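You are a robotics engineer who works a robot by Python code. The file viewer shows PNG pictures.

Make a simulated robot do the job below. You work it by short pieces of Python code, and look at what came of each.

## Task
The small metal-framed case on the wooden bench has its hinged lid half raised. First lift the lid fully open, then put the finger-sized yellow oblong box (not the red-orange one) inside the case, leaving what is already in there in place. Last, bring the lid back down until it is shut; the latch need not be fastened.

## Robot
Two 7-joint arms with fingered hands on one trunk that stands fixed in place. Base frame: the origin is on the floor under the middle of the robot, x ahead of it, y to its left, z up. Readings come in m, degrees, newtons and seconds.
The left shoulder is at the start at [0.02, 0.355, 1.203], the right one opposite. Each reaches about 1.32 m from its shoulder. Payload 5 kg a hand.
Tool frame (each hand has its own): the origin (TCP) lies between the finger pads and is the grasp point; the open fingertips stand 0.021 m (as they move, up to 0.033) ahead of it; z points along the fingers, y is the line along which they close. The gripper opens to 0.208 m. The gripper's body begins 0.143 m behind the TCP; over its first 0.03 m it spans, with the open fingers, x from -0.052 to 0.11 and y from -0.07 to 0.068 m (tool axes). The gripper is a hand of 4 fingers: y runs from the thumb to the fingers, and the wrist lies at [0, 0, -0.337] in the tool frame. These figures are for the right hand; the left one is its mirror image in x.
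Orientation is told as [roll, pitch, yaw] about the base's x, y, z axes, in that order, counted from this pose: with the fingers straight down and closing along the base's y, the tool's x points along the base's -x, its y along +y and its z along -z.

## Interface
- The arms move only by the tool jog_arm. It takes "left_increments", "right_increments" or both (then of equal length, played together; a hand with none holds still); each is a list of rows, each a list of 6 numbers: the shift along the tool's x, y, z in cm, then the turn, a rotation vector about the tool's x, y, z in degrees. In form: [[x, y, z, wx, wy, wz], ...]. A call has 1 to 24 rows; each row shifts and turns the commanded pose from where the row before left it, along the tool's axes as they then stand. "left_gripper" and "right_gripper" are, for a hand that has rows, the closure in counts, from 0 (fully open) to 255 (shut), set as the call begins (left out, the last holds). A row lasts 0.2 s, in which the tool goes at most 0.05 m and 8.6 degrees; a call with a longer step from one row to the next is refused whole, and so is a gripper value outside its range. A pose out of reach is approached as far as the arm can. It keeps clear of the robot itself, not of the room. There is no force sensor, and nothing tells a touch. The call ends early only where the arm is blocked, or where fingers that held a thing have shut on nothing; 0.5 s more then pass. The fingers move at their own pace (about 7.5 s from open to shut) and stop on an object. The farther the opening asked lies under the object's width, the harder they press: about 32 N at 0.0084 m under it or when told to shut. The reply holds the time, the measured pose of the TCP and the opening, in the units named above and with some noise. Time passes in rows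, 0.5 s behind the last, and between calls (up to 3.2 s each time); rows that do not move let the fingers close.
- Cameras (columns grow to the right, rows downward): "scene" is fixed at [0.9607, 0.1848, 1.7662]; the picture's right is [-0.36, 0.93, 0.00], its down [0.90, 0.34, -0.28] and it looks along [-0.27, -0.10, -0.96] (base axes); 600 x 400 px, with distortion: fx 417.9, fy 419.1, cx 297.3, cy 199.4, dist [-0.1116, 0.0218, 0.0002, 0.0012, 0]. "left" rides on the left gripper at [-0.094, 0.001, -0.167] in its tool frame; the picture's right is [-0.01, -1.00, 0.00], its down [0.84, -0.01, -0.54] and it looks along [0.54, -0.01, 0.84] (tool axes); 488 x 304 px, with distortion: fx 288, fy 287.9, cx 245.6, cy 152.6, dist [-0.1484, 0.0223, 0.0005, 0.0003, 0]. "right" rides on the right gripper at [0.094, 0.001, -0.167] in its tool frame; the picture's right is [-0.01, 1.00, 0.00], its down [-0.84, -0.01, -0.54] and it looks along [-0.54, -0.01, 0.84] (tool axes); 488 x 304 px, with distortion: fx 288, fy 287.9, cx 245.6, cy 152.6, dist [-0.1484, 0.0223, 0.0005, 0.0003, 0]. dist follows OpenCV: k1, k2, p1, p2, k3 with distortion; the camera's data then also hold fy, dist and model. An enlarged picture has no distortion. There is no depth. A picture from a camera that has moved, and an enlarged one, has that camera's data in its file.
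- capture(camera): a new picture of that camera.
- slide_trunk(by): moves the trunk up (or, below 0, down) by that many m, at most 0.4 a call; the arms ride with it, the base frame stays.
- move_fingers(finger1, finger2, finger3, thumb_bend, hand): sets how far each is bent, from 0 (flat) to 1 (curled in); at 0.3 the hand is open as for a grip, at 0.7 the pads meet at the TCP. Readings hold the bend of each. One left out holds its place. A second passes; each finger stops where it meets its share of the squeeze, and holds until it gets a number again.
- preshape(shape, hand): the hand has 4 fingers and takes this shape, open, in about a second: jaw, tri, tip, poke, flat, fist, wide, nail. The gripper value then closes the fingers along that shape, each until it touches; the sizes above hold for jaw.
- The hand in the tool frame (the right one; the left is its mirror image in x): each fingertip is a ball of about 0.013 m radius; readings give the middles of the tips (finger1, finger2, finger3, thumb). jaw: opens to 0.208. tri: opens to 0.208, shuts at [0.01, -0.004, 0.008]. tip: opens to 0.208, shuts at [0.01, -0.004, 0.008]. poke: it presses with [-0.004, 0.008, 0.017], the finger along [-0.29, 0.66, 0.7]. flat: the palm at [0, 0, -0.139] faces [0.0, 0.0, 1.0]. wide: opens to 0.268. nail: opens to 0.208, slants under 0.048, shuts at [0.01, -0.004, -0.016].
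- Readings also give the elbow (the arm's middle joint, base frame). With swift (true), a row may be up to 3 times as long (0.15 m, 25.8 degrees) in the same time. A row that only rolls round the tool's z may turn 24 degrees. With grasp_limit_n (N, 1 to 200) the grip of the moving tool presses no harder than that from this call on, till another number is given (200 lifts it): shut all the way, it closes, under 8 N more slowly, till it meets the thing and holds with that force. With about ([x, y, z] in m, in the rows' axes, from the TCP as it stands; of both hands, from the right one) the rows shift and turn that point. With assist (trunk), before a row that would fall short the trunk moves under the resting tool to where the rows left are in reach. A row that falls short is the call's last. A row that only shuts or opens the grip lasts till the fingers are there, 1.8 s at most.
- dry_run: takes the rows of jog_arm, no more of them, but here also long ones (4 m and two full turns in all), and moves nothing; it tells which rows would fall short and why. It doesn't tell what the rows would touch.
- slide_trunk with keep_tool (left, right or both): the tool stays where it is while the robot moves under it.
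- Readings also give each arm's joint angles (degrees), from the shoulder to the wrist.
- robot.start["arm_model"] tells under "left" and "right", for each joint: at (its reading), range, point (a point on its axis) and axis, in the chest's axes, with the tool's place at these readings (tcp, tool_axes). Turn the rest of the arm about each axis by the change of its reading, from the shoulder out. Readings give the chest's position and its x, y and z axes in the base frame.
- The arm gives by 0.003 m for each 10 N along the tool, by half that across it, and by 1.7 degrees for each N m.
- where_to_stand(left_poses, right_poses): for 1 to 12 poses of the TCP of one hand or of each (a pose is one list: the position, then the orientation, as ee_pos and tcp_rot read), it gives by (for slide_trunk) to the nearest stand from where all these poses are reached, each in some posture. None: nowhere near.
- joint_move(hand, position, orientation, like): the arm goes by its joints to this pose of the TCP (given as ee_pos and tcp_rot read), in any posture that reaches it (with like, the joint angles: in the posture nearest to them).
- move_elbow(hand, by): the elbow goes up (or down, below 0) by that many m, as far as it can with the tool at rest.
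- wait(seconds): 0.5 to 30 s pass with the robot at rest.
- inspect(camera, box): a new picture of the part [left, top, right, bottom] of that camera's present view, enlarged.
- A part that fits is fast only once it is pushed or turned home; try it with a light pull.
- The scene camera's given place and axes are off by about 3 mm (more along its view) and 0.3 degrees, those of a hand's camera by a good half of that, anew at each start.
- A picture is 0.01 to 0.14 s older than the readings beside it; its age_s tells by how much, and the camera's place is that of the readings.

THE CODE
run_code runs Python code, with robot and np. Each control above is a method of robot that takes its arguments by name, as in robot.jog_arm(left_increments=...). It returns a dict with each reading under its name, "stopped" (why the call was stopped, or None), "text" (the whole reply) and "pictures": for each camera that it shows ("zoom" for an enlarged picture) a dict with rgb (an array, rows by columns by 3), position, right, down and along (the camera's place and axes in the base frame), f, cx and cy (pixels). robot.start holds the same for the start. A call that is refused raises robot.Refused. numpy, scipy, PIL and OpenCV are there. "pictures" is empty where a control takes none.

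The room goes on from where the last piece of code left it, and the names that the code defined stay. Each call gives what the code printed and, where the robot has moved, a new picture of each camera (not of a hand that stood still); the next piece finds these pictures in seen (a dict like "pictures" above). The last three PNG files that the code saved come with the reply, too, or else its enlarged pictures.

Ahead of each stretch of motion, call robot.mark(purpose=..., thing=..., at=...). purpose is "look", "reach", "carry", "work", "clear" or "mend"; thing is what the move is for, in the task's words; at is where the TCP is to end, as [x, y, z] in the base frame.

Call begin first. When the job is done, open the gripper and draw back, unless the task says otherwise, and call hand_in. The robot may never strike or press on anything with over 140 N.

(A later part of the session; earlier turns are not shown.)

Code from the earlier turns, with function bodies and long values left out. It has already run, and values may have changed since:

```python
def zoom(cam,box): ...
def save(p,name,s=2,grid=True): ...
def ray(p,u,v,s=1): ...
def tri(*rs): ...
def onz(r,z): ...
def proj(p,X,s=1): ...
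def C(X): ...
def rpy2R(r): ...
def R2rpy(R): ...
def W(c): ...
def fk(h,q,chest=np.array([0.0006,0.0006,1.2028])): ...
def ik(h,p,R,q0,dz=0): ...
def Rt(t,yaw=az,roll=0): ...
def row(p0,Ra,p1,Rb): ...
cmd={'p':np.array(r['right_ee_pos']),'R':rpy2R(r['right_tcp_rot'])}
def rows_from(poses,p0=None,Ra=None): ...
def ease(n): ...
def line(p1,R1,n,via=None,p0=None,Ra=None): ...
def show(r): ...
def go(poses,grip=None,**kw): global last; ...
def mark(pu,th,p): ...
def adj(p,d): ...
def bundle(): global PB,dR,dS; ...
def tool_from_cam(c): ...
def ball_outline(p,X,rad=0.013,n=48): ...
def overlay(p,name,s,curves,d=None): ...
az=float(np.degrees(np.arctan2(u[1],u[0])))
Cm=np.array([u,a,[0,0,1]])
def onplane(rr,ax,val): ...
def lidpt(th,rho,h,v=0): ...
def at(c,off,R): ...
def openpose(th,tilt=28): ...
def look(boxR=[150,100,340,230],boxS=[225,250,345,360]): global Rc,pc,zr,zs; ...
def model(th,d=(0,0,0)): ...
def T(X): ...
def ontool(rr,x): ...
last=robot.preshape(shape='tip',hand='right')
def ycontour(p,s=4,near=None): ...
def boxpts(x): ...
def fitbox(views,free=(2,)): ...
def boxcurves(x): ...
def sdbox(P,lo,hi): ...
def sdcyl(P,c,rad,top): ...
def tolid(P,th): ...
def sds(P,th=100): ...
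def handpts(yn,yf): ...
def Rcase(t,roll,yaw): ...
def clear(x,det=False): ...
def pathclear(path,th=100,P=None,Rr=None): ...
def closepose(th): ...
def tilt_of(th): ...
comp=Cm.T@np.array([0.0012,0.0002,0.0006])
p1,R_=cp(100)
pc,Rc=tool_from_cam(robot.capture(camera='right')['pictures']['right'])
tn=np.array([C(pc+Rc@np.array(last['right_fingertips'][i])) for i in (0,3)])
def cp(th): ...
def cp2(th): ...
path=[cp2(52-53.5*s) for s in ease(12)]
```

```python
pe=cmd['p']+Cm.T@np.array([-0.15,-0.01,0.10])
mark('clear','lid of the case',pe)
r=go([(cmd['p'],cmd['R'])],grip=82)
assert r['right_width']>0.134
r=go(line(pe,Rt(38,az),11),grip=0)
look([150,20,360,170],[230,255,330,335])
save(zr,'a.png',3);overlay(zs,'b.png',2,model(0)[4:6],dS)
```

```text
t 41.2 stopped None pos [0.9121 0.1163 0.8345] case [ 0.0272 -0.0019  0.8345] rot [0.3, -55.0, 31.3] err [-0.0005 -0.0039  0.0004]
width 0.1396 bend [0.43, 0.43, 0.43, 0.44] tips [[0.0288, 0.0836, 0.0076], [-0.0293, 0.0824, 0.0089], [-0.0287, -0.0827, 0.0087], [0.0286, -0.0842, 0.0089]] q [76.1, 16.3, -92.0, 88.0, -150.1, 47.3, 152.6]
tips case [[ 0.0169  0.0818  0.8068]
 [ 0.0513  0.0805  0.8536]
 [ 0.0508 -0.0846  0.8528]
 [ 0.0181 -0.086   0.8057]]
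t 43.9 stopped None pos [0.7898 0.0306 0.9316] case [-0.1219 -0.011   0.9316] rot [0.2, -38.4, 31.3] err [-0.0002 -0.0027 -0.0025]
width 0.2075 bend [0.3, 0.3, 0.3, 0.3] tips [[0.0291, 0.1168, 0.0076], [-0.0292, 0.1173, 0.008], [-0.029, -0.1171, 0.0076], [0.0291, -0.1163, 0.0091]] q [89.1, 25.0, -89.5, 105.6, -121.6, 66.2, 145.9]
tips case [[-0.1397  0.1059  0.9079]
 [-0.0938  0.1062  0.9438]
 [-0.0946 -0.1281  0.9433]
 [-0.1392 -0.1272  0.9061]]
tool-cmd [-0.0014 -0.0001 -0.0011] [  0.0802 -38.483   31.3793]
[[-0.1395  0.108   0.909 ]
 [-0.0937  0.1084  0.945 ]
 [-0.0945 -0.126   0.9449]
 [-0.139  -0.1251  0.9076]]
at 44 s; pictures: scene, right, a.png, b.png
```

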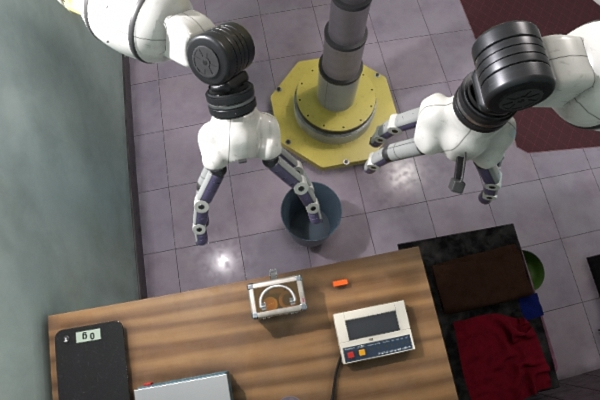

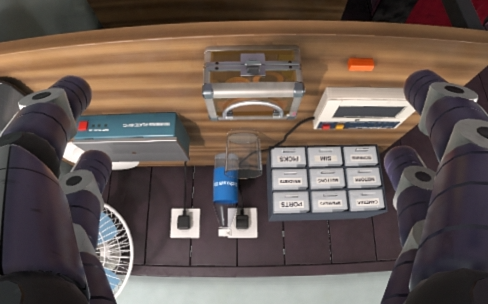

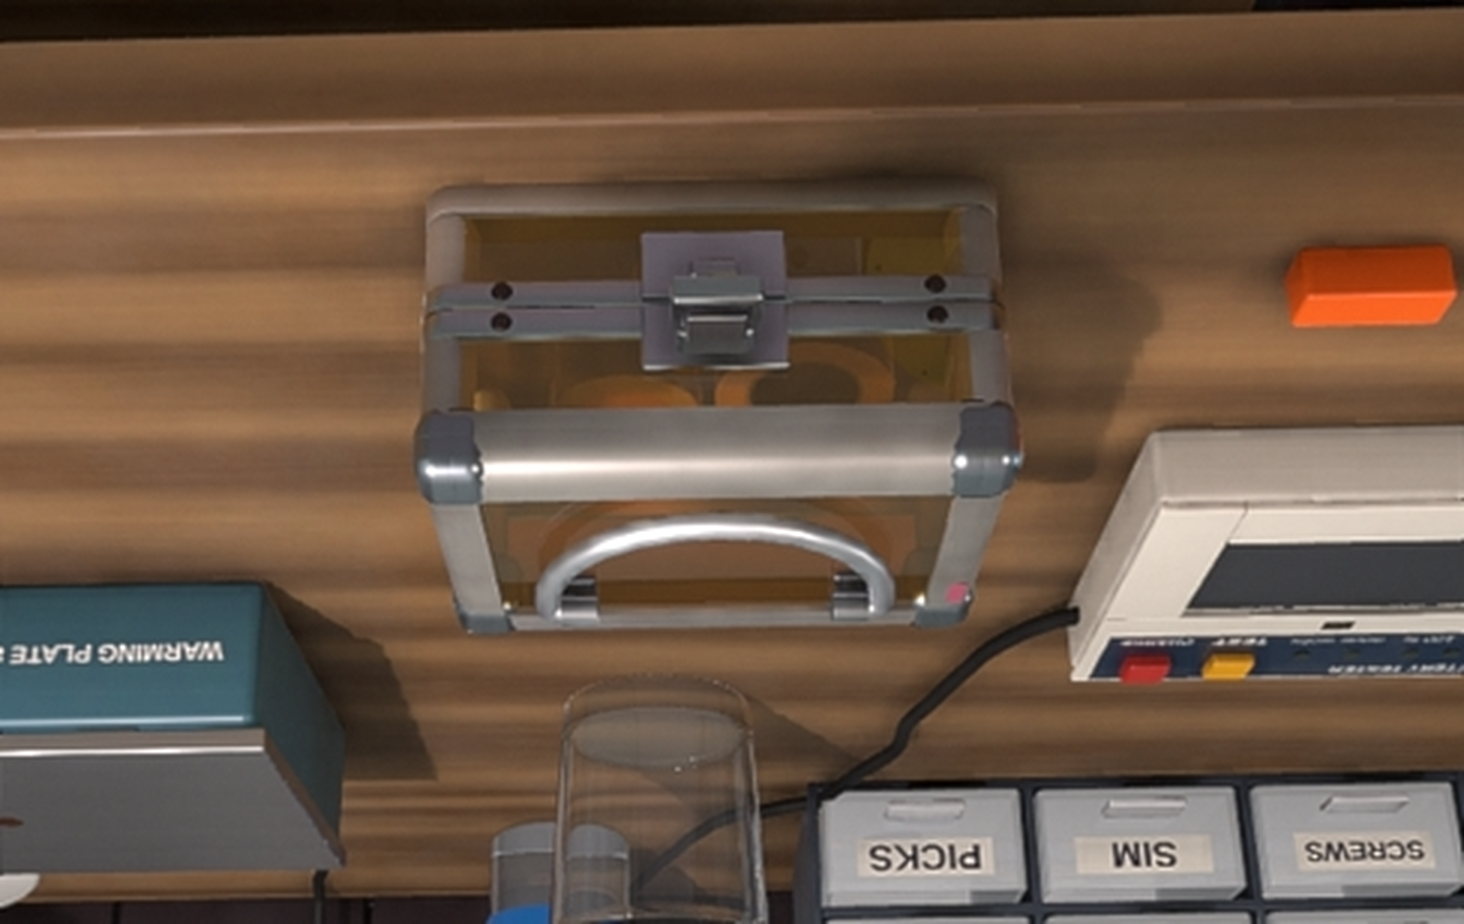

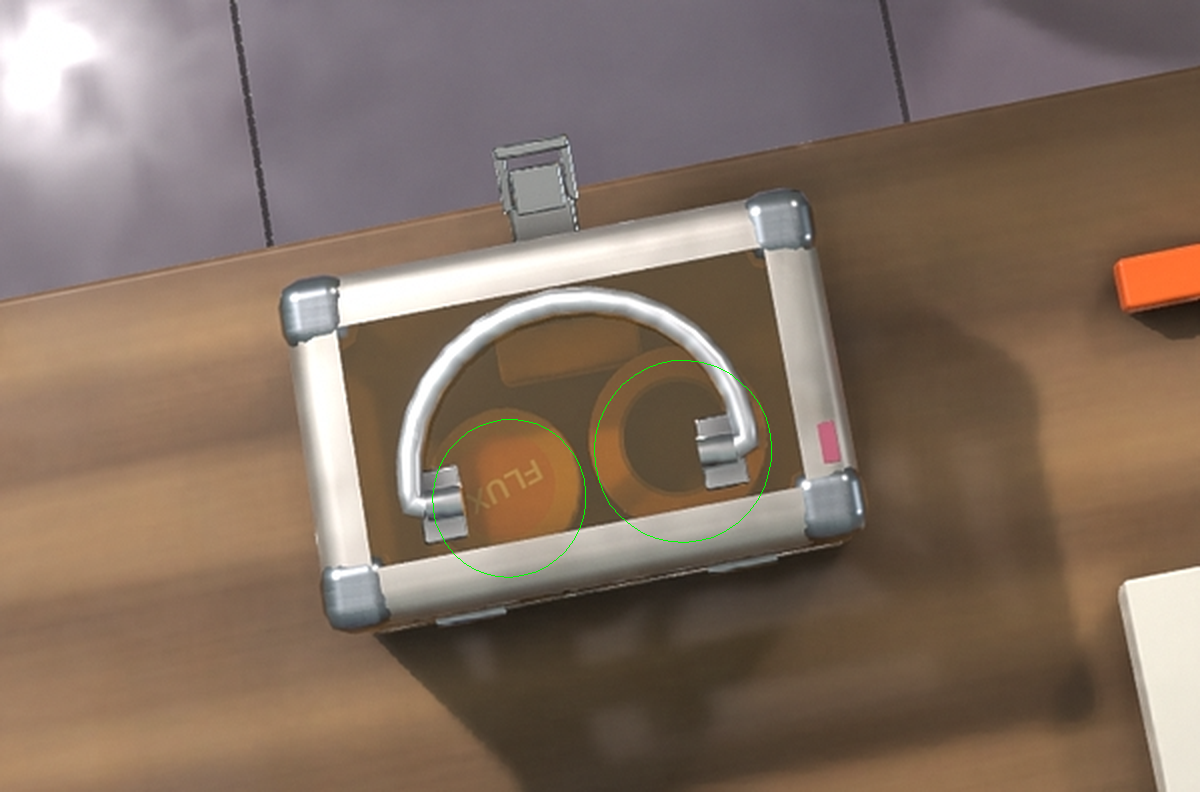

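Request:
hand_in()

```text
Handed in.
```

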